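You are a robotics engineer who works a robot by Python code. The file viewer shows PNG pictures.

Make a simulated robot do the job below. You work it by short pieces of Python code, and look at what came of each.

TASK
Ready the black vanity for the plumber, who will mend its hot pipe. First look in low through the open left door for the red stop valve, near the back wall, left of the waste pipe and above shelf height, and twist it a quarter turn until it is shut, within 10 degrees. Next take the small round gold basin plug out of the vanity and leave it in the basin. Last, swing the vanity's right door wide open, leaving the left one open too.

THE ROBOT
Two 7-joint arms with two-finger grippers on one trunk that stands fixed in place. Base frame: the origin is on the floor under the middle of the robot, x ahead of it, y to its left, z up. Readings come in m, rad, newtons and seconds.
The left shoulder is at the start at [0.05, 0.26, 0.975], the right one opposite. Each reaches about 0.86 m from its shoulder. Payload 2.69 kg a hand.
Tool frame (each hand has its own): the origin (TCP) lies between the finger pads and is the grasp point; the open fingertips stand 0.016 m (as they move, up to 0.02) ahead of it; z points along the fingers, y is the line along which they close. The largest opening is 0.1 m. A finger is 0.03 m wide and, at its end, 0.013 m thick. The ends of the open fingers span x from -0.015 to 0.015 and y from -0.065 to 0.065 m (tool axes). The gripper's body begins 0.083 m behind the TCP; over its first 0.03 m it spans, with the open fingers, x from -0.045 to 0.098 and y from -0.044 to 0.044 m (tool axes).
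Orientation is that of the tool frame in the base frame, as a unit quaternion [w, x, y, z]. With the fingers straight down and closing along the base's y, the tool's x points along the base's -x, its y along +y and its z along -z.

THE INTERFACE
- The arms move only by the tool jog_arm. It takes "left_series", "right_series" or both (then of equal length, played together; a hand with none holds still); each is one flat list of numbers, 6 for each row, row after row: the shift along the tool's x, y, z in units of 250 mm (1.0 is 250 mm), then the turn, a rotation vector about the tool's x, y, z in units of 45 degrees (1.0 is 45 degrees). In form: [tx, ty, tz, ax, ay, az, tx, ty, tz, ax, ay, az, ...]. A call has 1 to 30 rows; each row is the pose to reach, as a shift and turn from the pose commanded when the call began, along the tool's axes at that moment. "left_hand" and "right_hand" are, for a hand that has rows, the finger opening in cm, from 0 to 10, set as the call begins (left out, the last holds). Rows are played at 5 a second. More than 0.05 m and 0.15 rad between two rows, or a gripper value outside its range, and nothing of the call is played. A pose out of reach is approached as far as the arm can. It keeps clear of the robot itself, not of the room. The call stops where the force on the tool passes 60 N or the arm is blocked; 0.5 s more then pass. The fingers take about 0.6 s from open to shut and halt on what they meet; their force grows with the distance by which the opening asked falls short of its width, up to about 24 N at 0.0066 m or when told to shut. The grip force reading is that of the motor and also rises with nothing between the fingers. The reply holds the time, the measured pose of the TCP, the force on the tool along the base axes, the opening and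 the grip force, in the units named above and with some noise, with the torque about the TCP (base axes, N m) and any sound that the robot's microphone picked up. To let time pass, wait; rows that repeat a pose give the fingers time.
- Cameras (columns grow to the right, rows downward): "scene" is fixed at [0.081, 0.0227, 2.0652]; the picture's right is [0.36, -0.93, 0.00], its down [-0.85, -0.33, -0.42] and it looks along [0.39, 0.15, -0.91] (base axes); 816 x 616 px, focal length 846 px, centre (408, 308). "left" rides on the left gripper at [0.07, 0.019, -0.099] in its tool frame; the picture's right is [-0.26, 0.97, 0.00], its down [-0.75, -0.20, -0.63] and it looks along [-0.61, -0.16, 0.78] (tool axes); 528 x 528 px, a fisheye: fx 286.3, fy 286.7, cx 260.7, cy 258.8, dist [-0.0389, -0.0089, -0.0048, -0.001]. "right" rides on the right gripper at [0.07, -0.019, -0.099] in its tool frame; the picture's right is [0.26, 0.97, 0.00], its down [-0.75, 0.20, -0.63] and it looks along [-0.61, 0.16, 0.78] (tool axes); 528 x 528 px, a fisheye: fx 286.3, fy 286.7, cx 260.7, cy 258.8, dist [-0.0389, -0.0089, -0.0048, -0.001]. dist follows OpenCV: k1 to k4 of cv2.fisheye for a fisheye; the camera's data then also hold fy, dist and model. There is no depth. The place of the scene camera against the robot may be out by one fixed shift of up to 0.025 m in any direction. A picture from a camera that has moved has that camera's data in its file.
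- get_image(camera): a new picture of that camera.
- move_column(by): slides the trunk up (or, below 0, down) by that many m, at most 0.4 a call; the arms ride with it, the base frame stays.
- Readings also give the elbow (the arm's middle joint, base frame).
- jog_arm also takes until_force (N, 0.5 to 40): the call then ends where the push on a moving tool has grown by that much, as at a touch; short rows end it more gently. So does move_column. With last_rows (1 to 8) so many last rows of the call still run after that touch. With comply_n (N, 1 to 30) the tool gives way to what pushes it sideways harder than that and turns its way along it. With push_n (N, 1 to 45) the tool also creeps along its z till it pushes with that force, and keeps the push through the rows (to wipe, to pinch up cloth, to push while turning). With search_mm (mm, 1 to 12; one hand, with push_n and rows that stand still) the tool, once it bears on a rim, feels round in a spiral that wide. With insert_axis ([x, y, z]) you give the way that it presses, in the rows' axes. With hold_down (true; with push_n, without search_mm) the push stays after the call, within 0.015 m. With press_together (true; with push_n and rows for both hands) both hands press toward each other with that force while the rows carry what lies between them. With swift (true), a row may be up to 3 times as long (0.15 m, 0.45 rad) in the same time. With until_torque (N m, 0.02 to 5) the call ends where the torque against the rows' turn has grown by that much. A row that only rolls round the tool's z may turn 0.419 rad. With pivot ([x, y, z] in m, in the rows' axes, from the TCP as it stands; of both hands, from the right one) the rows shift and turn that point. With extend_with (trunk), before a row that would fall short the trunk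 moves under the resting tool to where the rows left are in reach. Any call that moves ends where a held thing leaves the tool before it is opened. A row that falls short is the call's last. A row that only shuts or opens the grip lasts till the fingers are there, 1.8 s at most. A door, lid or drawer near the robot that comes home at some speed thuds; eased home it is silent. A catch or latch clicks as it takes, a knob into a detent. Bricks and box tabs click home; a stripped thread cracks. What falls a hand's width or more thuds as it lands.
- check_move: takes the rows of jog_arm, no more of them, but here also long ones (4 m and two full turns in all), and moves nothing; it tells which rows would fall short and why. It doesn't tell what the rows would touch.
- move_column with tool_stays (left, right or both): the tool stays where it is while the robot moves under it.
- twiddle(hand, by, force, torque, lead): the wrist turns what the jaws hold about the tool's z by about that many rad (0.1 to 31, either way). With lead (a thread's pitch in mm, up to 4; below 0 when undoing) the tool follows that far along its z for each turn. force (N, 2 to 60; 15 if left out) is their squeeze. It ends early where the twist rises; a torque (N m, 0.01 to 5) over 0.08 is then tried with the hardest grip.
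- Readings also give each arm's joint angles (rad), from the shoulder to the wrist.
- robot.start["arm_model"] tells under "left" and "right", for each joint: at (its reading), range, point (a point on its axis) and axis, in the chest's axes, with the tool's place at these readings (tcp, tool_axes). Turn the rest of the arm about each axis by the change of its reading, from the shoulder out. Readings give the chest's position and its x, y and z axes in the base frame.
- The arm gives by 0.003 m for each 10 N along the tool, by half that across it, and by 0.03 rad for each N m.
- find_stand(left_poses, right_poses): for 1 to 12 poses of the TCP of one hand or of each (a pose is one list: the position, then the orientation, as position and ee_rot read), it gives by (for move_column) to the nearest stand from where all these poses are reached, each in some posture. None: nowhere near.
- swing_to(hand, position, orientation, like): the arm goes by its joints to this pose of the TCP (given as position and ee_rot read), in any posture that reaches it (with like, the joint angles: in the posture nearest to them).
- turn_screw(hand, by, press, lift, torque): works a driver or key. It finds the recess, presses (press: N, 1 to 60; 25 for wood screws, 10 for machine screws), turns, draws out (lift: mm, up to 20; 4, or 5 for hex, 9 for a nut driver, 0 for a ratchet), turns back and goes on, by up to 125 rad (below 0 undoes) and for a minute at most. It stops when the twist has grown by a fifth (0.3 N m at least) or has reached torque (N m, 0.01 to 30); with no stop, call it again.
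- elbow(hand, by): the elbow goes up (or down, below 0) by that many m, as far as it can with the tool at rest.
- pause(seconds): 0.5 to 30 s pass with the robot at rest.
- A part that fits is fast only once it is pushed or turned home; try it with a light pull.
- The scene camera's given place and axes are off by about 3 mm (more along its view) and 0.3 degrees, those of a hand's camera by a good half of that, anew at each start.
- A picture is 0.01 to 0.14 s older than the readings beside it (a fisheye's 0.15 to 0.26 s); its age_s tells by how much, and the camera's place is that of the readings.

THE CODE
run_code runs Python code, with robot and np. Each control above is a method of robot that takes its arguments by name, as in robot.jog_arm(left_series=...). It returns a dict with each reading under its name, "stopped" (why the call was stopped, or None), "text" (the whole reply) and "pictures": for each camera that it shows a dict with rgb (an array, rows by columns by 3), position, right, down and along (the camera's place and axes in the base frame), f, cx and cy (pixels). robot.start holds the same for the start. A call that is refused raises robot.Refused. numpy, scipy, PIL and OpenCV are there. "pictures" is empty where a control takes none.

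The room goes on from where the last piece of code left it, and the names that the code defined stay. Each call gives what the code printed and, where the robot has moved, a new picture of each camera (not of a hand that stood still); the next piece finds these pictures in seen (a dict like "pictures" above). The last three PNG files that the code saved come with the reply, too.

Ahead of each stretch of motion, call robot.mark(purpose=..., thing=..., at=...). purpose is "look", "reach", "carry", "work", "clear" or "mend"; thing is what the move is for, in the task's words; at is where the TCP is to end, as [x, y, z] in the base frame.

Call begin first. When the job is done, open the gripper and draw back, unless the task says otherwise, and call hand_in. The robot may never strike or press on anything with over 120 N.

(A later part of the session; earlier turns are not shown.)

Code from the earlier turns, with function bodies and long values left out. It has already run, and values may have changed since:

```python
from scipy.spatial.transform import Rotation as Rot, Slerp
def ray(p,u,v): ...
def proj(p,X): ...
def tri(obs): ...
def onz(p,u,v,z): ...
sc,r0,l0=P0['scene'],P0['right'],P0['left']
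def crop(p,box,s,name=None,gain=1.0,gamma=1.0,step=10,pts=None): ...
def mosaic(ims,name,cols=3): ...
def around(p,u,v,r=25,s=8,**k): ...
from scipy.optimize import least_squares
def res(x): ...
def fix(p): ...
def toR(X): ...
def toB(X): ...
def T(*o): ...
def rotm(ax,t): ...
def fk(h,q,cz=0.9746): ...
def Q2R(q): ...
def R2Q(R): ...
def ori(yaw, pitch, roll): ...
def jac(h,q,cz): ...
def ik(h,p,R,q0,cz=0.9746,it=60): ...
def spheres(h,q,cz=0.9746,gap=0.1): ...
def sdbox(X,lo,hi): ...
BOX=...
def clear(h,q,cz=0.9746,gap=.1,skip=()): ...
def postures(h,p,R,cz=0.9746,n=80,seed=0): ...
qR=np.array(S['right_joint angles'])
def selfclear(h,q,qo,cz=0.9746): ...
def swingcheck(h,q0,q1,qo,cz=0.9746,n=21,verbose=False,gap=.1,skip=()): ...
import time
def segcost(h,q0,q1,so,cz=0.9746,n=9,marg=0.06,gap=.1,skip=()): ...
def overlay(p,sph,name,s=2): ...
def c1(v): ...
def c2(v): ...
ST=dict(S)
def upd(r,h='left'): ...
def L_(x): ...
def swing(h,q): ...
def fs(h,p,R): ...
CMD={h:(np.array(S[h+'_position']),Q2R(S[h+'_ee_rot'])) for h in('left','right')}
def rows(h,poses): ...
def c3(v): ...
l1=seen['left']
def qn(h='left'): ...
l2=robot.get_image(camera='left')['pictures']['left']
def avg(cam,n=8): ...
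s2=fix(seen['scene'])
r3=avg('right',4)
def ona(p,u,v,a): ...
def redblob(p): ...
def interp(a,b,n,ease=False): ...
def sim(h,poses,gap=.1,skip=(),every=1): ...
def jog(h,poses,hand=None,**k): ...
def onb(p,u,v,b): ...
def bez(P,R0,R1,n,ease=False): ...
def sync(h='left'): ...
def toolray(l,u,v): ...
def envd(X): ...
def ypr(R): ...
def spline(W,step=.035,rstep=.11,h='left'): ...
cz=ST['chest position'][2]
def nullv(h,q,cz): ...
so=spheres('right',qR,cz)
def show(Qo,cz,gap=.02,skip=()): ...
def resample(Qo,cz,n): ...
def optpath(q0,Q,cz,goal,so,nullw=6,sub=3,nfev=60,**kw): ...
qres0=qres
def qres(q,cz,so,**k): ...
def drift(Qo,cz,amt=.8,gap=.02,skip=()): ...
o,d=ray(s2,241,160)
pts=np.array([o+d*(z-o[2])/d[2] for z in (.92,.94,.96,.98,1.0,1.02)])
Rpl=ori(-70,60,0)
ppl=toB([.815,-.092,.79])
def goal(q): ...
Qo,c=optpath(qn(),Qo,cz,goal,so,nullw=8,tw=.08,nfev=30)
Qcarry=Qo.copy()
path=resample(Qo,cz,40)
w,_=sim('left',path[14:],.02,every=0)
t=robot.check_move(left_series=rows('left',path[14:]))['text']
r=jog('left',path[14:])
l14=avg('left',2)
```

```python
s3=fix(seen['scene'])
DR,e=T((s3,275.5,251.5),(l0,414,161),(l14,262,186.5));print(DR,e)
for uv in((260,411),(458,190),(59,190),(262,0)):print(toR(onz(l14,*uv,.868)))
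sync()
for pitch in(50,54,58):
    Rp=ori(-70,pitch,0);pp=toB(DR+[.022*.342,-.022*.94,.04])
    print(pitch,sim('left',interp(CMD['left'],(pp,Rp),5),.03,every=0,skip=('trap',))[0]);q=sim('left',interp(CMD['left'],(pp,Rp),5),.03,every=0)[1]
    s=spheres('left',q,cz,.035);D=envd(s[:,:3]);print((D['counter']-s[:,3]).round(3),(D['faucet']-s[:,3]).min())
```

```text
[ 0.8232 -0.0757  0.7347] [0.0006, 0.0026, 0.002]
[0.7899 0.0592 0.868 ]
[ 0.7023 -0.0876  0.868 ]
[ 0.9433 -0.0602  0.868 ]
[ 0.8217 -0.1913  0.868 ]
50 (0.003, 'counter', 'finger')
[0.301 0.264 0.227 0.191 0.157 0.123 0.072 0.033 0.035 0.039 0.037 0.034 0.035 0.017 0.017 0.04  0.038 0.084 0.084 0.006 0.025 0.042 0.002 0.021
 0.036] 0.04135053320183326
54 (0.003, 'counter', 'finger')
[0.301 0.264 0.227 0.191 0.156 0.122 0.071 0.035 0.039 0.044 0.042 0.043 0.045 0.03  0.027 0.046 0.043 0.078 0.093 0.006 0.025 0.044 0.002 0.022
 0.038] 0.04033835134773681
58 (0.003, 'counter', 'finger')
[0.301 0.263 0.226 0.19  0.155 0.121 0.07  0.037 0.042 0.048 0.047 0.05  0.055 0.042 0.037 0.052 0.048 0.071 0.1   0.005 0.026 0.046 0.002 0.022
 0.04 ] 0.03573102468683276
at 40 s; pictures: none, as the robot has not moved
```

```python
Rp=ori(-70,53,0);xy=np.array([.820,-.0755,0])+[.02*.342,-.02*.94,0]
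p1=toB(xy+[0,0,.802]);p2=toB(xy+[0,0,.768])
robot.mark(purpose='carry',thing='gold basin plug',at=L_(toB(xy+[0,0,.78])))
path=interp(CMD['left'],(p1,Rp),6,True);w,_=sim('left',path,.02,every=0);print(w);assert w[0]>.02
r=jog('left',path)
l15=avg('left',1)
r=jog('left',interp(CMD['left'],(p2,Rp),12),until_force=2.5)
l16=avg('left',2)
mosaic([crop(l,(170,140,370,340),4,None,1.1,.8,step=20) for l in(l15,l16)],'a.png',2)
```

```text
(0.027, 'faucet', 'body')
stopped None | t 41.7 room p [ 0.8258 -0.0953  0.8013] z [ 0.2    -0.5638 -0.8013] x [ 0.2748 -0.7527  0.5982] 
 q [ 1.649  0.017  1.627  1.016 -1.028 -1.527  1.621] elbow [ 0.4728 -0.0475  0.9646] cz 0.9425 F [ 0.2 -0.3 -1.3] T [-0.04 -0.01  0.04] gap 0.013 23.6 (0.013, 'counter', 'finger')
{"left joints allow a turn about the tool's z of": [5.411, -1.396]}
stopped stopped in row 8 (left hand): the force on the tool changed by as much as was asked; the commanded pose now lies on the row's line, as far along as the tool got | t 43.7 room p [ 0.8253 -0.0946  0.785 ] z [ 0.2007 -0.5616 -0.8027] x [ 0.2748 -0.7542  0.5964] 
 q [ 1.621  0.016  1.635  1.023 -1.009 -1.513  1.604] elbow [ 0.4708 -0.0504  0.9582] cz 0.9425 F [ 0.3 -0.1  0.3] T [0.03 0.03 0.01] gap 0.013 23.6 (-0.0, 'counter', 'finger')
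{"left joints allow a turn about the tool's z of": [5.411, -1.396], 'stopped in row 8 (left hand)': "the force on the tool changed by as much as was asked; the commanded pose now lies on the row's line, as far along as the tool got"}
at 44 s; pictures: scene, left, a.png
```

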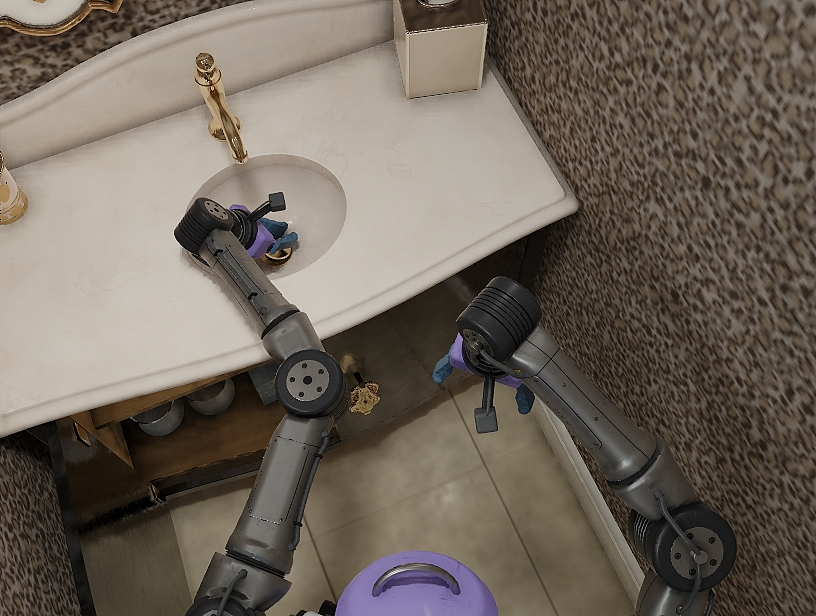

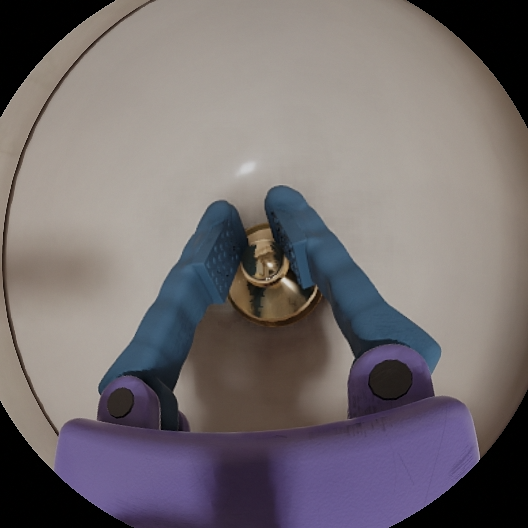

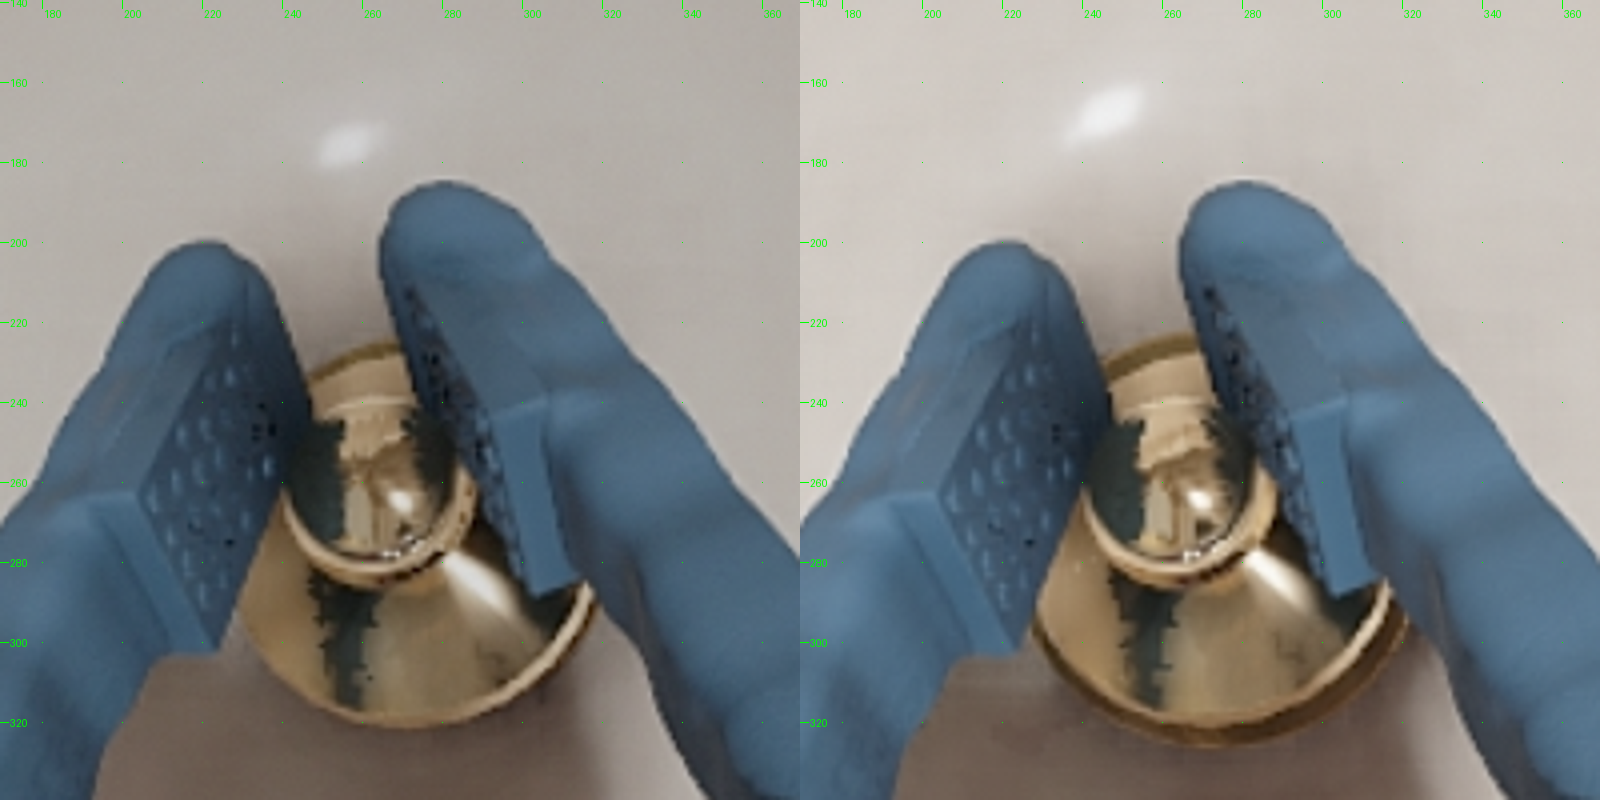

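```python
print(T((s3,275.5,251.5),(l14,262,186.5),(l16,275,274.5)))
r=jog('left',interp(CMD['left'],(toB(xy+[0,0,.766]),Rp),8),until_force=4)
l17=avg('left',2)
mosaic([crop(l,(170,140,370,340),4,None,1.1,.8,step=20) for l in(l16,l17)],'a.png',2)
```

```text
(array([ 0.8227, -0.0768,  0.7363]), [0.0006, 0.0011, 0.0007])
stopped stopped in row 3 (left hand): the force on the tool changed by as much as was asked; the commanded pose now lies on the row's line, as far along as the tool got | t 44.9 room p [ 0.825  -0.0946  0.7846] z [ 0.2007 -0.5616 -0.8027] x [ 0.2748 -0.7542  0.5964] 
 q [ 1.62   0.016  1.634  1.025 -1.007 -1.513  1.604] elbow [ 0.4717 -0.0511  0.9576] cz 0.9425 F [ 0.2  0.5 -0.6] T [ 0.02 -0.03 -0.02] gap 0.013 24.1 (-0.0, 'counter', 'finger')
{"left joints allow a turn about the tool's z of": [5.411, -1.396], 'stopped in row 3 (left hand)': "the force on the tool changed by as much as was asked; the commanded pose now lies on the row's line, as far along as the tool got"}
at 45 s; pictures: scene, a.png
```

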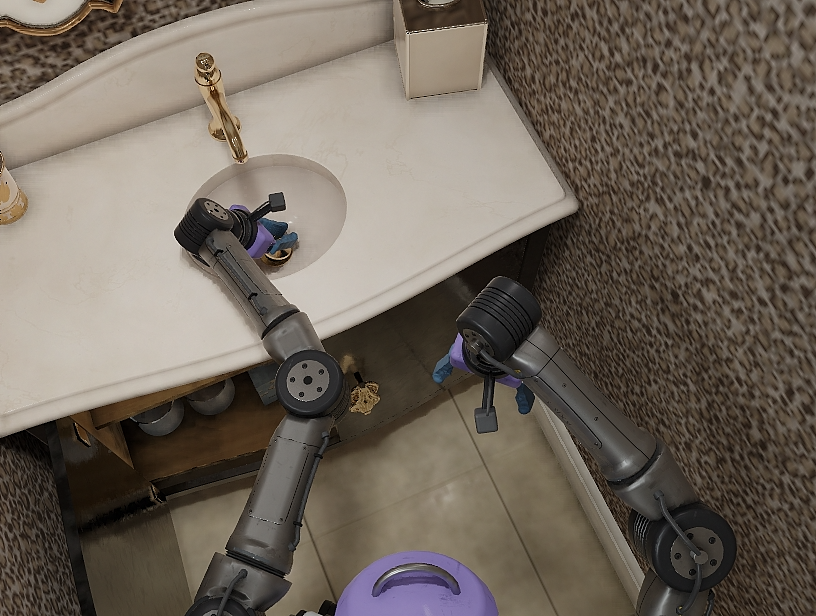

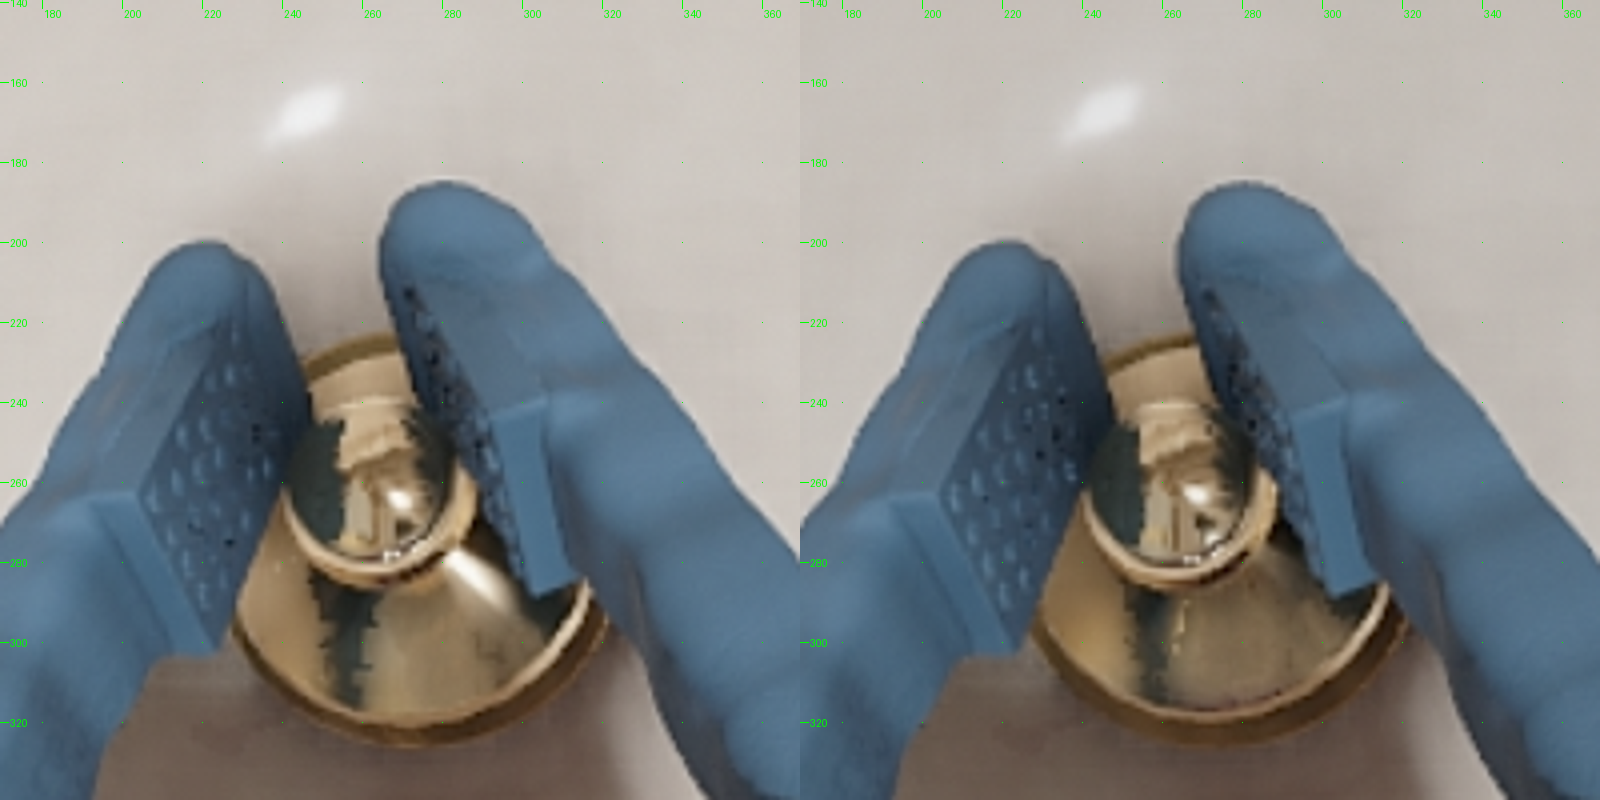

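```python
sync();c0=CMD['left'];pup=(toB([.795,-.035,.885]),ori(-72,52,0))
robot.mark(purpose='clear',thing='gold basin plug',at=L_(pup[0]))
path=[c0]*4+interp(c0,pup,5);w,_=sim('left',path[4:],.04,every=2);print(w)
r=jog('left',path,hand=4.0)
l18=avg('left',2)
print('left hinge low',T((s2,158,495),(r0,439,103)),'pin',toR(onz(r0,418,99,.27)),'right hinge',toR(onz(r0,241.5,180,.27)),toR(onz(r0,241.5,180,.32)))
for uv in((340,441),(380,424),(420,402),(445,388),(480,369)):print('door bottom',toR(onz(s2,*uv,.19)))
mosaic([crop(r3,(195,150,285,340),5,None,2,.55,step=20),crop(l2,(180,40,400,290),4,None,3,.5,step=20),crop(l1,(410,80,500,370),3,None,3,.5,step=20)],'a.png',3)
crop(l18,(170,110,370,310),4,'b.png',1.1,.8,step=20)
```

```text
0 [ 0.819  -0.0827  0.8047] [ 1.65  0.01  1.62  1.08 -1.02 -1.56  1.58] 0.0 elb [ 0.469 -0.052  0.968] (0.031, 'counter', 'body') (0.109, 0.213)
2 [ 0.807  -0.0588  0.8448] [ 1.72  0.    1.58  1.16 -1.06 -1.66  1.53] 0.0 elb [ 0.467 -0.052  0.99 ] (0.037, 'counter', 'body') (0.101, 0.21)
4 [ 0.795 -0.035  0.885] [ 1.78  0.01  1.54  1.21 -1.09 -1.75  1.49] 0.0 elb [ 0.466 -0.047  1.012] (0.05, 'counter', 'finger') (0.1, 0.208)
(0.031, 'counter', 'body')
stopped None | t 47.6 room p [ 0.7933 -0.0345  0.885 ] z [ 0.1957 -0.5877 -0.785 ] x [ 0.2423 -0.7467  0.6194] 
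 q [ 1.77   0.005  1.527  1.23  -1.073 -1.763  1.492] elbow [ 0.4666 -0.0495  1.0063] cz 0.9425 F [-0.9  0.4  0.4] T [ 0.01  0.   -0.01] gap 0.0402 0.1 (0.031, 'counter', 'finger')
{"left joints allow a turn about the tool's z of": [4.712, -1.571]}
left hinge low (array([0.6187, 0.3171, 0.2851]), [0.0007, 0.0007]) pin [0.5879 0.2383 0.27  ] right hinge [ 0.6165 -0.4583  0.27  ] [ 0.5992 -0.4451  0.32  ]
door bottom [ 0.6132 -0.0803  0.19  ]
door bottom [ 0.6168 -0.1792  0.19  ]
door bottom [ 0.6316 -0.2843  0.19  ]
door bottom [ 0.6416 -0.3515  0.19  ]
door bottom [ 0.6545 -0.4465  0.19  ]
at 48 s; pictures: scene, left, b.png
```

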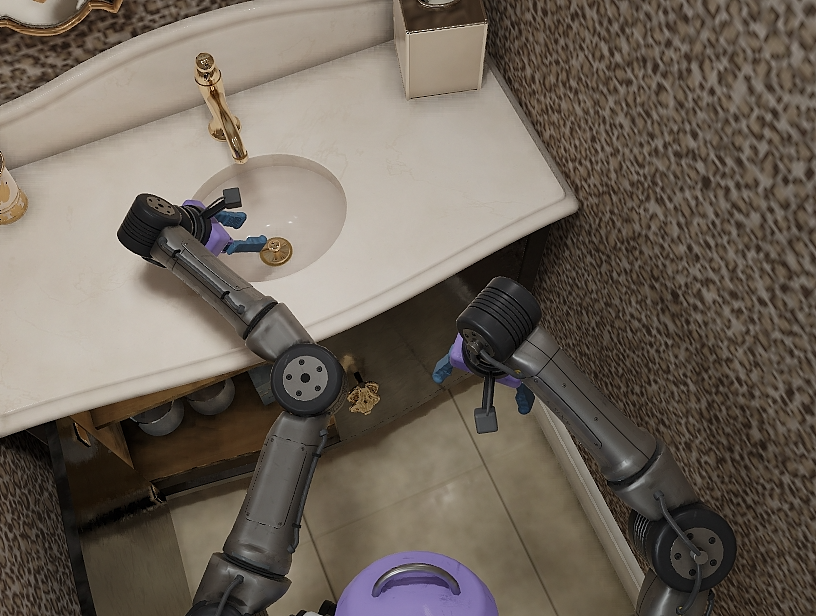

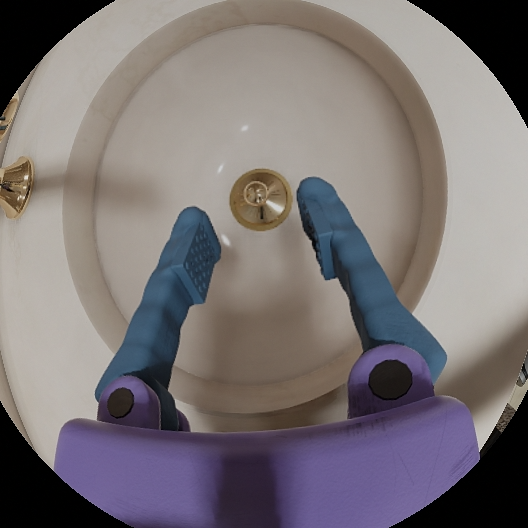

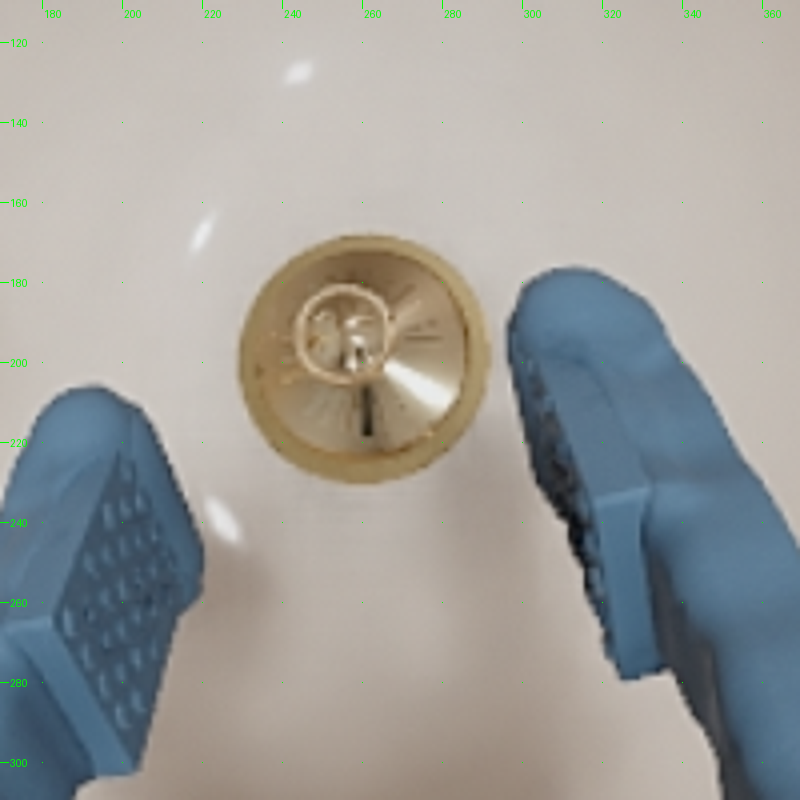

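```python
cz=ST['chest position'][2]
ph=toB([.675,-.06,.64]);Rh=ori(-85,30,0)
for q in postures('left',ph,Rh,cz,n=150):
    if q[5]<0:print(np.round(q,2),toR(fk('left',q,cz)[2][3]),clear('left',q,cz,.01),selfclear('left',q,qR,cz))
for pp,o_ in(([.42,-.22,.64],(-100,30,0)),([.30,-.46,.64],(-90,25,0))):
  print(pp)
  for q in postures('left',toB(pp),ori(*o_),cz,n=100):
    if q[5]<0:print(np.round(q,2),toR(fk('left',q,cz)[2][3]),clear('left',q,cz,.01),selfclear('left',q,qR,cz))
```

```text
[ 1.77  1.27 -2.47  1.56 -2.8  -0.45  1.02] [0.5068 0.3093 0.9485] (-0.029, 'counter', 'fore') (0.368, 0.367)
[ 0.98  1.36 -1.48  1.56  2.81 -0.44  1.52] [0.4853 0.3388 0.8948] (-0.011, 'counter', 'fore') (0.375, 0.374)
[ 0.34  1.27 -0.68  1.56  2.34 -0.54  1.85] [0.464  0.3493 0.8455] (-0.03, 'ldoor', 'elbow') (0.38, 0.367)
[-1.15  2.55 -0.28  1.56 -1.58 -1.05  0.41] [0.5291 0.1191 1.0354] (-0.049, 'counter', 'fore') (0.274, 0.285)
[ 0.09  1.07 -0.21  1.56  1.94 -0.74  2.06] [0.4351 0.3424 0.7823] (-0.083, 'ldoor', 'elbow') (0.383, 0.342)
[ 0.07  0.82  0.08  1.56  1.64 -0.99  2.13] [0.4041 0.3093 0.7197] (-0.064, 'ldoor', 'elbow') (0.383, 0.297)
[-1.15  2.03  0.28  1.56 -2.34 -0.55  0.7 ] [0.5204 0.2722 0.9861] (-0.038, 'counter', 'fore') (0.361, 0.353)
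[ 0.17  0.46  0.4   1.56  1.28 -1.37  2.09] [0.3688 0.2224 0.658 ] (0.008, 'rail', 'wrist') (0.376, 0.209)
[ 0.31  0.23  0.63  1.56  1.02 -1.61  1.98] [0.3555 0.1435 0.644 ] (0.008, 'rail', 'wrist') (0.368, 0.144)
[ 0.54 -0.    0.95  1.56  0.65 -1.87  1.75] [0.3567 0.0448 0.6658] (0.008, 'rail', 'wrist') (0.348, 0.098)
[ 0.84 -0.14  1.31  1.56  0.2  -2.    1.42] [ 0.3765 -0.0329  0.7253] (0.008, 'rail', 'wrist') (0.287, 0.118)
[ 1.33 -0.12  1.9   1.56 -0.53 -1.92  0.88] [ 0.4324 -0.0774  0.8584] (0.005, 'rail', 'fore') (0.151, 0.184)
[ 1.63  0.05  2.28  1.56 -0.95 -1.68  0.61] [ 0.4764 -0.0448  0.9502] (-0.028, 'counter', 'fore') (0.125, 0.218)
[ 1.82  0.26  2.55  1.56 -1.23 -1.42  0.48] [0.5061 0.0145 1.0048] (-0.04, 'counter', 'fore') (0.172, 0.243)
[0.42, -0.22, 0.64]
[ 1.53  0.95 -2.22  2.06 -0.56 -0.21 -1.27] [0.5403 0.2047 0.9225] (0.015, 'counter', 'elbow') (0.251, 0.208)
[ 1.37  1.   -2.01  2.06 -0.07 -0.17 -1.83] [0.5339 0.2244 0.895 ] (0.009, 'counter', 'elbow') (0.251, 0.208)
[ 1.2   1.03 -1.81  2.06  0.39 -0.19 -2.36] [0.5258 0.2391 0.8707] (0.014, 'counter', 'elbow') (0.251, 0.208)
[ 0.82  1.04 -1.36  2.06  0.9  -0.32 -3.  ] [0.5021 0.2618 0.8197] (-0.016, 'ldoor', 'elbow') (0.251, 0.208)
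[ 0.47  0.95 -0.94  2.06  1.06 -0.5   2.98] [0.4667 0.2743 0.7653] (-0.029, 'ldoor', 'elbow') (0.251, 0.208)
[ 0.06 -0.37  0.3   2.06  0.65 -1.68  1.98] [0.1641 0.0486 0.6338] (0.108, 'counter', 'wrist') (0.251, -0.058)
[0.3, -0.46, 0.64]
[ 1.78 -0.22 -2.57  1.57 -0.24 -0.72 -0.5 ] [ 0.3901 -0.1192  0.9925] (0.107, 'rwall', 'finger') (0.027, 0.165)
[ 1.6  -0.01 -2.3   1.57 -0.18 -0.66 -0.93] [ 0.4434 -0.0819  0.9394] (0.093, 'counter', 'elbow') (0.092, 0.196)
[ 1.46  0.1  -2.11  1.57 -0.12 -0.64 -1.23] [ 0.4633 -0.0558  0.8953] (0.059, 'counter', 'elbow') (0.144, 0.208)
[ 1.29  0.18 -1.9   1.57 -0.04 -0.62 -1.55] [ 0.4698 -0.0294  0.8453] (0.051, 'counter', 'elbow') (0.198, 0.209)
[ 1.06  0.22 -1.61  1.57  0.06 -0.62 -1.96] [ 0.457  -0.0001  0.7817] (0.071, 'counter', 'elbow') (0.252, 0.194)
[ 0.66  0.13 -1.11  1.57  0.2  -0.68 -2.65] [0.3834 0.0328 0.6868] (0.107, 'rwall', 'finger') (0.255, 0.122)
[ 0.47  0.01 -0.87  1.57  0.24 -0.73 -3.  ] [0.323  0.0372 0.6539] (0.107, 'rwall', 'finger') (0.255, 0.064)
[ 0.33 -0.13 -0.67  1.57  0.25 -0.78  3.  ] [0.2653 0.0326 0.6401] (0.107, 'rwall', 'finger') (0.255, 0.007)
[ 0.17 -0.4  -0.39  1.57  0.23 -0.86  2.57] [0.1719 0.0094 0.6492] (0.107, 'rwall', 'finger') (0.255, -0.081)
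at 48 s; pictures: none, as the robot has not moved
```

View /workdir/runs/start0/a.png

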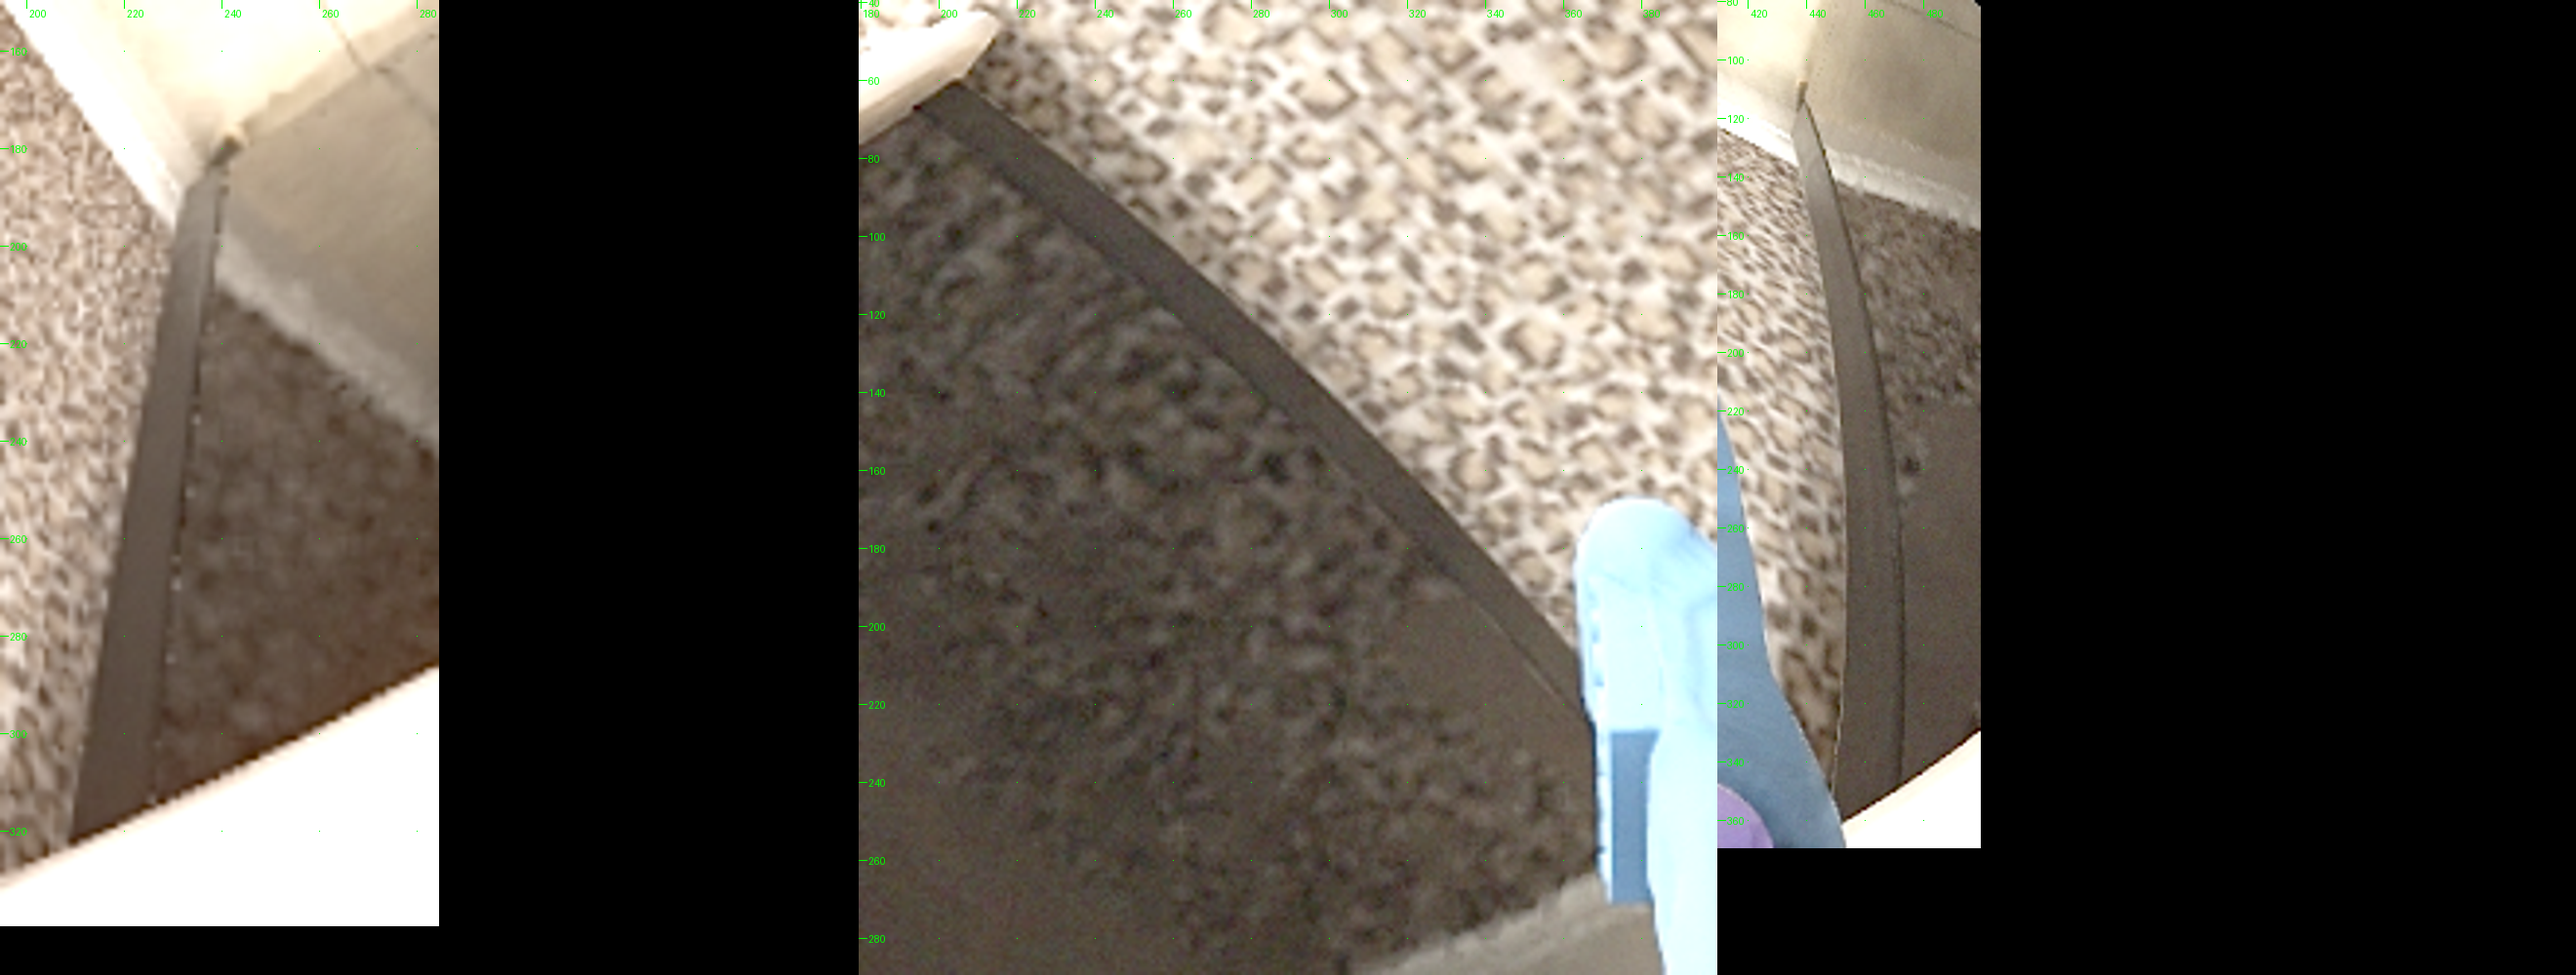

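```python
A=np.zeros((2,2));b=np.zeros(2);LL=[]
for o in((r3,232,280),(l2,280,137),(l1,468,280),(l0,232,215)):
    oo,d=ray(*o);oo=toR(oo)[:2];d=toR(d)[:2];d/=np.linalg.norm(d);Mx=np.eye(2)-np.outer(d,d);A+=Mx;b+=Mx@oo;LL.append((oo,Mx))
X=np.linalg.solve(A,b);print('hinge edge',X,[np.linalg.norm(M_@(X-o_)).round(4) for o_,M_ in LL])
print('wall',toR(onz(l1,250,52,0)),toR(onz(l1,400,98,0)),toR(onz(l2,450,253,0)))
HG=np.array([.655,-.478,0])
def rz(t):return rotm([0,0,1],np.radians(t))
def doord(X,th):
    Y=(toR(X)-HG)@rz(th)+HG;K=sdbox(Y,[.57,-.175,.42],[.62,-.11,.58]);Y[:,0]-=.3*(Y[:,1]+.079)**2
    return np.minimum(sdbox(Y,[.612,-.475,.19],[.636,-.079,.835]),K)
def doorpt(th,s=.055,off=0.0):
    return rz(th)@(np.array([.636+.3*s*s+off,-.079-s,0])-HG)+HG
ths=np.linspace(0,90,10)
def sweepres(x):
    Q=x.reshape(-1,7);out=[]
    for i,(q,th) in enumerate(zip(Q,ths)):
        p,R,_,_=fk('left',q,cz);tip=toR(p+R[:,2]*.008);s=spheres('left',q,cz,.0);d=doord(s[:,:3],th)-s[:,3]
        mg=np.where(s[:,4]==5,-.003,np.where(s[:,4]==4,.018,.05))
        dq=q-Q[i-1] if i else q*0;n=nullv('left',q-dq/2,cz);dz=tip[2]-toR(fk('left',q-dq,cz)[0]+fk('left',q-dq,cz)[1][:,2]*.008)[2]
        out.append(np.r_[qres0(q,cz,so,plug=False,gap=0,skip=('rdoor','knob'),tw=0),100*(tip-doorpt(th,off=.016))[:2],60*np.maximum(mg-d,0),dq,8*n*(n@dq),20*dz,8*max(-1.7-q[5],0),8*max(q[6]-2.5,0),(dq-(Q[i-1]-Q[i-2]) if i>1 else dq*0)*2])
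    return np.concatenate(out)
def optsweep(Q0):
    N=len(Q0);m=len(sweepres(np.ravel(Q0)))//N;sp=np.zeros((m*N,7*N),bool)
    for i in range(N):sp[i*m:(i+1)*m,max(i-2,0)*7:(i+1)*7]=True
    o=least_squares(sweepres,np.ravel(Q0),jac_sparsity=sp,max_nfev=120,diff_step=1e-4);return o.x.reshape(N,7),o.cost
for qa,qb in(([.2,.3,.5,1.5,1.2,-1.5,2],[.6,.13,-1.0,1.5,.3,-.7,2]),([.9,-.1,1.4,1.4,.1,-1.7,1.4],[.9,.1,-.3,.9,.1,-1.2,1.4])):
    Qs,c=optsweep(np.linspace(qa,qb,10));print(c);show(Qs,cz,0,('rdoor','knob'))
    if qa[0]<.5:Qs1=Qs
```

```text
hinge edge [ 0.6639 -0.487 ] [np.float64(0.0031), np.float64(0.0022), np.float64(0.006), np.float64(0.0009)]
wall [ 0.0292 -0.5715 -0.    ] [ 0.5667 -0.5552  0.    ] [ 0.5821 -0.6371  0.    ]
0.157078878370416
[ 0.656 -0.127  0.589] [-112.    7.  -43.] [ 0.57  0.68 -0.5   0.74  2.39 -1.4   1.99] [0.465 0.197 0.731] (0.047, 'trap', 'body') (0.364, 0.263)
[ 0.597 -0.133  0.587] [-122.    3.  -44.] [ 0.52  0.66 -0.53  0.82  2.4  -1.5   1.99] [0.455 0.198 0.721] (0.047, 'ldoor', 'elbow') (0.365, 0.256)
[ 0.541 -0.149  0.586] [-131.   -1.  -45.] [ 0.49  0.61 -0.56  0.89  2.41 -1.57  1.99] [0.444 0.189 0.707] (0.056, 'ldoor', 'elbow') (0.366, 0.241)
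[ 0.487 -0.176  0.585] [-137.   -6.  -45.] [ 0.48  0.54 -0.6   0.93  2.41 -1.59  1.99] [0.43  0.172 0.693] (0.073, 'ldoor', 'elbow') (0.365, 0.22)
[ 0.438 -0.211  0.585] [-141.   -9.  -45.] [ 0.47  0.44 -0.63  0.95  2.41 -1.57  1.99] [0.414 0.148 0.68 ] (0.097, 'ldoor', 'elbow') (0.363, 0.193)
[ 0.396 -0.254  0.585] [-142.  -12.  -45.] [ 0.48  0.34 -0.66  0.94  2.39 -1.52  1.99] [0.397 0.119 0.67 ] (0.124, 'ldoor', 'upper') (0.361, 0.164)
[ 0.362 -0.303  0.586] [-141.  -12.  -46.] [ 0.5   0.23 -0.69  0.9   2.37 -1.42  1.99] [0.38  0.086 0.665] (0.135, 'ldoor', 'upper') (0.356, 0.134)
[ 0.337 -0.357  0.587] [-137.  -12.  -48.] [ 0.53  0.12 -0.7   0.84  2.34 -1.3   1.99] [0.364 0.052 0.667] (0.144, 'ldoor', 'upper') (0.349, 0.108)
[ 0.321 -0.414  0.588] [-131.   -9.  -49.] [ 0.58  0.01 -0.71  0.76  2.31 -1.14  1.99] [0.35  0.016 0.675] (0.15, 'rwall', 'finger') (0.337, 0.087)
[ 0.315 -0.473  0.591] [-124.   -5.  -50.] [ 0.65 -0.1  -0.71  0.66  2.27 -0.96  1.99] [ 0.336 -0.02   0.691] (0.092, 'rwall', 'finger') (0.321, 0.076)
0.16753352308078873
[ 0.656 -0.127  0.581] [-113.   19.  -35.] [ 0.51  0.64 -0.25  0.89  1.95 -1.39  2.05] [0.453 0.197 0.718] (0.047, 'basin', 'body') (0.366, 0.253)
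[ 0.598 -0.133  0.578] [-124.   16.  -37.] [ 0.46  0.62 -0.28  0.97  1.98 -1.5   2.05] [0.443 0.198 0.707] (0.047, 'ldoor', 'elbow') (0.367, 0.245)
[ 0.541 -0.15   0.577] [-133.   12.  -39.] [ 0.43  0.57 -0.32  1.03  2.   -1.57  2.06] [0.43  0.189 0.695] (0.056, 'ldoor', 'elbow') (0.367, 0.23)
[ 0.487 -0.176  0.577] [-139.    8.  -39.] [ 0.42  0.49 -0.36  1.07  2.02 -1.6   2.06] [0.415 0.172 0.681] (0.073, 'ldoor', 'elbow') (0.366, 0.208)
[ 0.439 -0.211  0.576] [-143.    3.  -39.] [ 0.41  0.39 -0.4   1.08  2.02 -1.59  2.06] [0.398 0.148 0.668] (0.097, 'ldoor', 'elbow') (0.365, 0.18)
[ 0.397 -0.254  0.577] [-144.    0.  -39.] [ 0.42  0.29 -0.44  1.06  2.   -1.54  2.06] [0.38  0.119 0.659] (0.123, 'ldoor', 'upper') (0.362, 0.149)
[ 0.362 -0.303  0.577] [-142.   -1.  -40.] [ 0.44  0.18 -0.47  1.02  1.97 -1.45  2.06] [0.363 0.087 0.656] (0.134, 'ldoor', 'upper') (0.359, 0.118)
[ 0.337 -0.357  0.578] [-139.   -2.  -41.] [ 0.48  0.07 -0.49  0.95  1.94 -1.33  2.06] [0.346 0.052 0.658] (0.144, 'ldoor', 'upper') (0.352, 0.09)
[ 0.321 -0.415  0.58 ] [-133.   -0.  -42.] [ 0.53 -0.04 -0.5   0.86  1.89 -1.17  2.06] [0.332 0.017 0.667] (0.15, 'ldoor', 'upper') (0.342, 0.07)
[ 0.316 -0.473  0.582] [-125.    3.  -42.] [ 0.6  -0.14 -0.5   0.75  1.84 -0.98  2.06] [ 0.32  -0.02   0.683] (0.092, 'rwall', 'finger') (0.327, 0.06)
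at 48 s; pictures: none, as the robot has not moved
```

```python
HG=np.array([.662,-.486,0])
Qs,c=optsweep(Qs);print(c)
qh=Qs[0];p_,Rh,_,_=fk('left',qh,cz);pph=p_+toB([.025,.075,0]);qph,e=ik('left',pph,Rh,qh+[0,-.1,.4,0,-.3,0,0],cz);print(qph,e,clear('left',qph,cz,0),toR(fk('left',qph,cz)[2][3]))
def qres(q,cz,so,**k):
    return np.r_[qres0(q,cz,so,**k),8*max(-1.8-q[5],0),8*max(q[3]-2.36,0),8*max(q[6]-2.6,0)]
def goal(q):
    p,R,_,_=fk('left',q,cz);return np.r_[60*(p-pph),3*Rot.from_matrix(R@Rh.T).as_rotvec(),.5*(q-qph)]
def pl_(K,n):
    K=np.array(K);return np.array([[np.interp(t,np.arange(len(K)),K[:,j]) for j in range(7)] for t in np.linspace(0,len(K)-1,n+1)[1:]])
inits={'down':pl_([qn(),[1.6,-.2,1.1,1.9,-.7,-1.8,1.5],[.8,-.2,.5,2.35,0,-1.7,1.5],[.1,0.05,.3,2.35,.7,-1.6,1.8],[.1,.2,.4,1.9,1.1,-1.5,2.0],qph],16),
 'rev':pl_([qn(),Qcarry[12],Qcarry[9],Qcarry[6],Qcarry[3],[.7,-.05,1.1,1.6,.5,-1.5,2.1],qph],16)}
RES={}
for k,Qi in inits.items():
    t0=time.time();Qa,c=optpath(qn(),Qi,cz,goal,so,nullw=6,tw=0,plug=False,gap=0.0,nfev=40);print(k,c,time.time()-t0);show(Qa,cz,0);RES[k]=Qa
```

```text
0.1659570564194745
[ 0.5068  0.6404 -0.1755  0.5303  2.444  -1.6759  2.098 ] 1.54250463924472e-06 (0.032, 'rdoor', 'finger') [0.4538 0.1982 0.7189]
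down 2.8246263145583788 27.426895141601562
[0.83  0.002 0.911] [-25.  51.  47.] [ 1.66 -0.12  1.31  1.4  -1.06 -1.45  1.39] [ 0.439 -0.083  0.978] (0.05, 'counter', 'finger') (0.069, 0.193)
[0.846 0.03  0.951] [-1. 33. 74.] [ 1.51 -0.22  1.13  1.55 -0.98 -1.14  1.28] [ 0.416 -0.105  0.932] (0.065, 'counter', 'finger') (0.075, 0.18)
[0.843 0.047 0.99 ] [ 7. 13. 85.] [ 1.34 -0.26  1.    1.69 -0.81 -0.86  1.15] [ 0.398 -0.111  0.878] (0.066, 'counter', 'fore') (0.115, 0.167)
[0.817 0.046 1.021] [ 7. -5. 88.] [ 1.14 -0.27  0.86  1.83 -0.53 -0.68  1.04] [ 0.382 -0.101  0.819] (0.051, 'counter', 'fore') (0.17, 0.148)
[0.77  0.021 1.037] [ -0. -18.  86.] [ 0.92 -0.26  0.72  1.99 -0.18 -0.63  1.  ] [ 0.36  -0.077  0.759] (0.047, 'counter', 'fore') (0.212, 0.117)
[ 0.714 -0.013  1.042] [-14. -26.  84.] [ 0.71 -0.2   0.59  2.15  0.19 -0.68  1.01] [ 0.342 -0.037  0.707] (0.047, 'counter', 'wrist') (0.219, 0.085)
[ 0.652 -0.051  1.031] [-34. -29.  85.] [ 0.53 -0.12  0.52  2.28  0.56 -0.79  1.05] [0.327 0.011 0.668] (0.054, 'counter', 'wrist') (0.173, 0.065)
[ 0.587 -0.085  1.007] [-56. -26.  85.] [ 0.39 -0.04  0.5   2.36  0.91 -0.95  1.11] [0.315 0.056 0.644] (0.053, 'counter', 'body') (0.156, 0.062)
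[ 0.539 -0.103  0.952] [-72. -19.  78.] [ 0.25 -0.01  0.52  2.37  1.21 -1.11  1.18] [0.29  0.094 0.627] (0.05, 'counter', 'body') (0.166, 0.061)
[ 0.51  -0.093  0.876] [-81. -11.  63.] [ 0.08 -0.02  0.59  2.34  1.43 -1.25  1.28] [0.247 0.131 0.614] (0.05, 'counter', 'body') (0.189, 0.06)
[ 0.497 -0.071  0.804] [-87.  -7.  44.] [-0.06 -0.02  0.65  2.24  1.6  -1.37  1.39] [0.214 0.162 0.612] (0.049, 'counter', 'body') (0.252, 0.06)
[ 0.521 -0.043  0.747] [-90.  -7.  25.] [-0.09  0.03  0.71  2.03  1.74 -1.45  1.53] [0.22  0.182 0.613] (0.061, 'counter', 'body') (0.333, 0.079)
[ 0.566 -0.018  0.703] [-92.  -9.   7.] [-0.03  0.13  0.74  1.74  1.84 -1.52  1.69] [0.257 0.195 0.617] (0.05, 'ldoor', 'elbow') (0.381, 0.113)
[ 0.621 -0.008  0.669] [-93. -11. -12.] [ 0.09  0.26  0.71  1.4   1.9  -1.59  1.86] [0.312 0.198 0.63 ] (0.047, 'ldoor', 'elbow') (0.378, 0.153)
[ 0.673 -0.009  0.643] [-95. -10. -32.] [ 0.25  0.4   0.62  1.03  1.91 -1.66  2.04] [0.376 0.197 0.657] (0.048, 'ldoor', 'elbow') (0.373, 0.195)
[ 0.687 -0.046  0.613] [-101.  -11.  -54.] [ 0.46  0.46  0.47  0.64  1.88 -1.74  2.24] [0.426 0.17  0.689] (0.041, 'rdoor', 'finger') (0.365, 0.215)
rev 92.23121002499674 33.823267459869385
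[0.767 0.02  0.934] [-45.  67.  14.] [ 1.78 -0.08  1.3   1.35 -1.31 -1.79  1.64] [ 0.444 -0.069  1.018] (0.052, 'counter', 'finger') (0.072, 0.193)
[0.721 0.089 0.945] [11. 75. 52.] [ 1.71 -0.13  1.12  1.5  -1.56 -1.8   1.8 ] [ 0.434 -0.085  0.995] (0.056, 'counter', 'finger') (0.06, 0.188)
[0.657 0.144 0.946] [63. 69. 81.] [ 1.58 -0.18  0.98  1.7  -1.78 -1.8   1.97] [ 0.424 -0.099  0.958] (0.056, 'rail', 'finger') (0.064, 0.185)
[0.584 0.182 0.938] [85. 62. 80.] [ 1.45 -0.21  0.87  1.91 -1.95 -1.8   2.16] [ 0.414 -0.106  0.917] (0.049, 'counter', 'finger') (0.086, 0.179)
[0.517 0.209 0.904] [100.  58.  74.] [ 1.3  -0.23  0.84  2.12 -2.03 -1.8   2.34] [ 0.405 -0.104  0.869] (0.073, 'counter', 'finger') (0.126, 0.17)
[0.462 0.231 0.853] [112.  56.  71.] [ 1.14 -0.23  0.89  2.3  -2.01 -1.8   2.49] [ 0.392 -0.094  0.819] (0.064, 'counter', 'body') (0.174, 0.154)
[0.434 0.244 0.789] [121.  57.  75.] [ 1.   -0.26  1.04  2.38 -1.87 -1.81  2.59] [ 0.371 -0.083  0.776] (0.046, 'ldoor', 'finger') (0.22, 0.13)
[0.442 0.244 0.708] [124.  64.  83.] [ 0.89 -0.3   1.24  2.37 -1.54 -1.83  2.6 ] [ 0.346 -0.074  0.745] (0.043, 'ldoor', 'body') (0.254, 0.104)
[0.503 0.238 0.644] [85. 76. 53.] [ 0.83 -0.29  1.38  2.3  -1.07 -1.76  2.61] [ 0.337 -0.063  0.728] (0.046, 'ldoor', 'body') (0.276, 0.091)
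[0.593 0.224 0.603] [18. 65. -5.] [ 0.74 -0.29  1.45  2.18 -0.55 -1.52  2.61] [ 0.322 -0.048  0.706] (0.046, 'ldoor', 'body') (0.305, 0.071)
[0.68  0.188 0.6  ] [ -4.  43. -25.] [ 0.68 -0.27  1.47  2.02 -0.06 -1.28  2.6 ] [ 0.317 -0.034  0.692] (0.047, 'rail', 'body') (0.318, 0.061)
[0.729 0.078 0.623] [-28.  24. -43.] [ 0.68 -0.28  1.43  1.85  0.39 -1.29  2.56] [ 0.315 -0.035  0.692] (0.047, 'rail', 'body') (0.318, 0.06)
[ 0.726 -0.08   0.673] [-61.   8. -49.] [ 0.71 -0.23  1.27  1.6   0.69 -1.52  2.49] [ 0.334 -0.033  0.699] (0.017, 'basin', 'body') (0.313, 0.077)
[ 0.716 -0.146  0.688] [-98.  10. -42.] [ 0.78  0.11  0.93  1.05  0.87 -1.81  2.33] [0.424 0.034 0.718] (-0.039, 'counter', 'body') (0.321, 0.162)
[ 0.673 -0.     0.504] [-88.   2. -67.] [ 0.46  0.27  1.19  0.68  1.07 -1.77  2.27] [0.393 0.135 0.665] (0.056, 'ldoor', 'wrist') (0.363, 0.168)
[ 0.692 -0.052  0.605] [-92. -16. -56.] [ 0.6   0.23  1.18  0.7   1.25 -1.88  2.22] [0.412 0.099 0.684] (0.043, 'rdoor', 'finger') (0.354, 0.168)
at 48 s; pictures: none, as the robot has not moved
```

```python
print(Qs[0],ypr(Rh))
Rph=ori(-85,18,-25);pph=toB([.675,-.02,.60])
qph,e=ik('left',pph,Rph,[.3,.4,.45,1.25,1.4,-1.45,2.1],cz);print(qph,e,clear('left',qph,cz,.04),toR(fk('left',qph,cz)[2][3]))
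def swres(x,ns):
    Q=np.r_[[qn()],x.reshape(-1,7)];out=[]
    for a,b in zip(Q[:-1],Q[1:]):
        p0,R0=fk('left',a,cz)[:2];p1=fk('left',b,cz)[0];u=p1-p0;L=np.linalg.norm(u);u/=L;lp,lR=p0,R0
        for t in np.linspace(0,1,ns+1)[1:]:
            q=a+(b-a)*t;p,R=fk('left',q,cz)[:2];dv=np.linalg.norm(p-p0-np.clip((p-p0)@u,0,L)*u)
            out.append(np.r_[qres(q,cz,so,tw=0,plug=False,gap=.04,marg=.055),60*max(dv-.15,0),60*max(min(p0[2],p1[2])-p[2]-.02,0),6*(p-lp),Rot.from_matrix(R@lR.T).as_rotvec()]);lp,lR=p,R
        out.append(.15*(b-a))
    p,R=fk('left',Q[-1],cz)[:2]
    return np.r_[np.concatenate(out),40*(p-pph),3*Rot.from_matrix(R@Rph.T).as_rotvec(),1*(Q[-1]-qph)]
SW={}
for k,x0 in {2:[[.3,-.05,.45,2.36,.7,-1.3,1.3],qph],3:[[1.2,-.2,.8,2.0,-.3,-1.5,1.3],[0,0,.5,2.36,1.1,-1.4,1.5],qph]}.items():
    o=least_squares(swres,np.ravel(x0),args=(30//k,),max_nfev=60,diff_step=1e-4);Q=o.x.reshape(-1,7);SW[k]=Q;print(k,o.cost);show(Q,cz,.04)
    for a,b in zip(np.r_[[qn()],Q[:-1]],Q):print(swingcheck('left',a,b,qR,cz,n=41,gap=.04))
```

```text
[ 0.5212  0.6579 -0.5318  0.7067  2.7424 -1.4272  2.0339] [-105.7012  -10.6488  -53.7082]
[ 0.1256  0.3597  0.5913  1.39    1.4507 -1.4059  2.1976] 4.17368632206299e-07 (0.034, 'ldoor', 'elbow') [0.3402 0.2114 0.642 ]
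2 22.00619971378601
[ 0.323 -0.208  0.938] [-116.   20.   24.] [ 0.65 -0.   -0.03  2.38  1.21 -1.87  2.63] [0.371 0.008 0.692] (0.153, 'ldoor', 'upper') (0.046, 0.108)
[ 0.554 -0.001  0.615] [-61.  14. -24.] [-0.36 -0.02  0.62  2.06  1.32 -0.97  2.41] [0.144 0.228 0.627] (0.047, 'ldoor', 'elbow') (0.393, 0.06)
(0.037, 0.03, np.float64(0.135), 0)
(0.034, 0.046, np.float64(0.077), 0)
3 1.8354858067398603
[0.534 0.025 1.148] [-74. -36.  55.] [ 1.2  -0.08  0.98  2.35  1.12 -1.81  1.85] [ 0.435 -0.064  0.832] (0.082, 'counter', 'fore') (0.18, 0.182)
[ 0.45  -0.002  0.781] [-90.   3.  73.] [-0.19 -0.02  0.87  2.37  1.7  -1.61  0.94] [0.182 0.197 0.616] (0.055, 'ldoor', 'elbow') (0.269, 0.063)
[ 0.673 -0.006  0.595] [-85.  11. -21.] [ 0.21  0.23  0.81  1.32  1.37 -1.58  2.  ] [0.335 0.167 0.635] (0.051, 'rdoor', 'finger') (0.372, 0.146)
(0.049, 0.098, np.float64(0.103), 0)
(0.053, 0.057, np.float64(0.058), 0)
(0.051, 0.063, np.float64(0.014), 0)
at 48 s; pictures: none, as the robot has not moved
```

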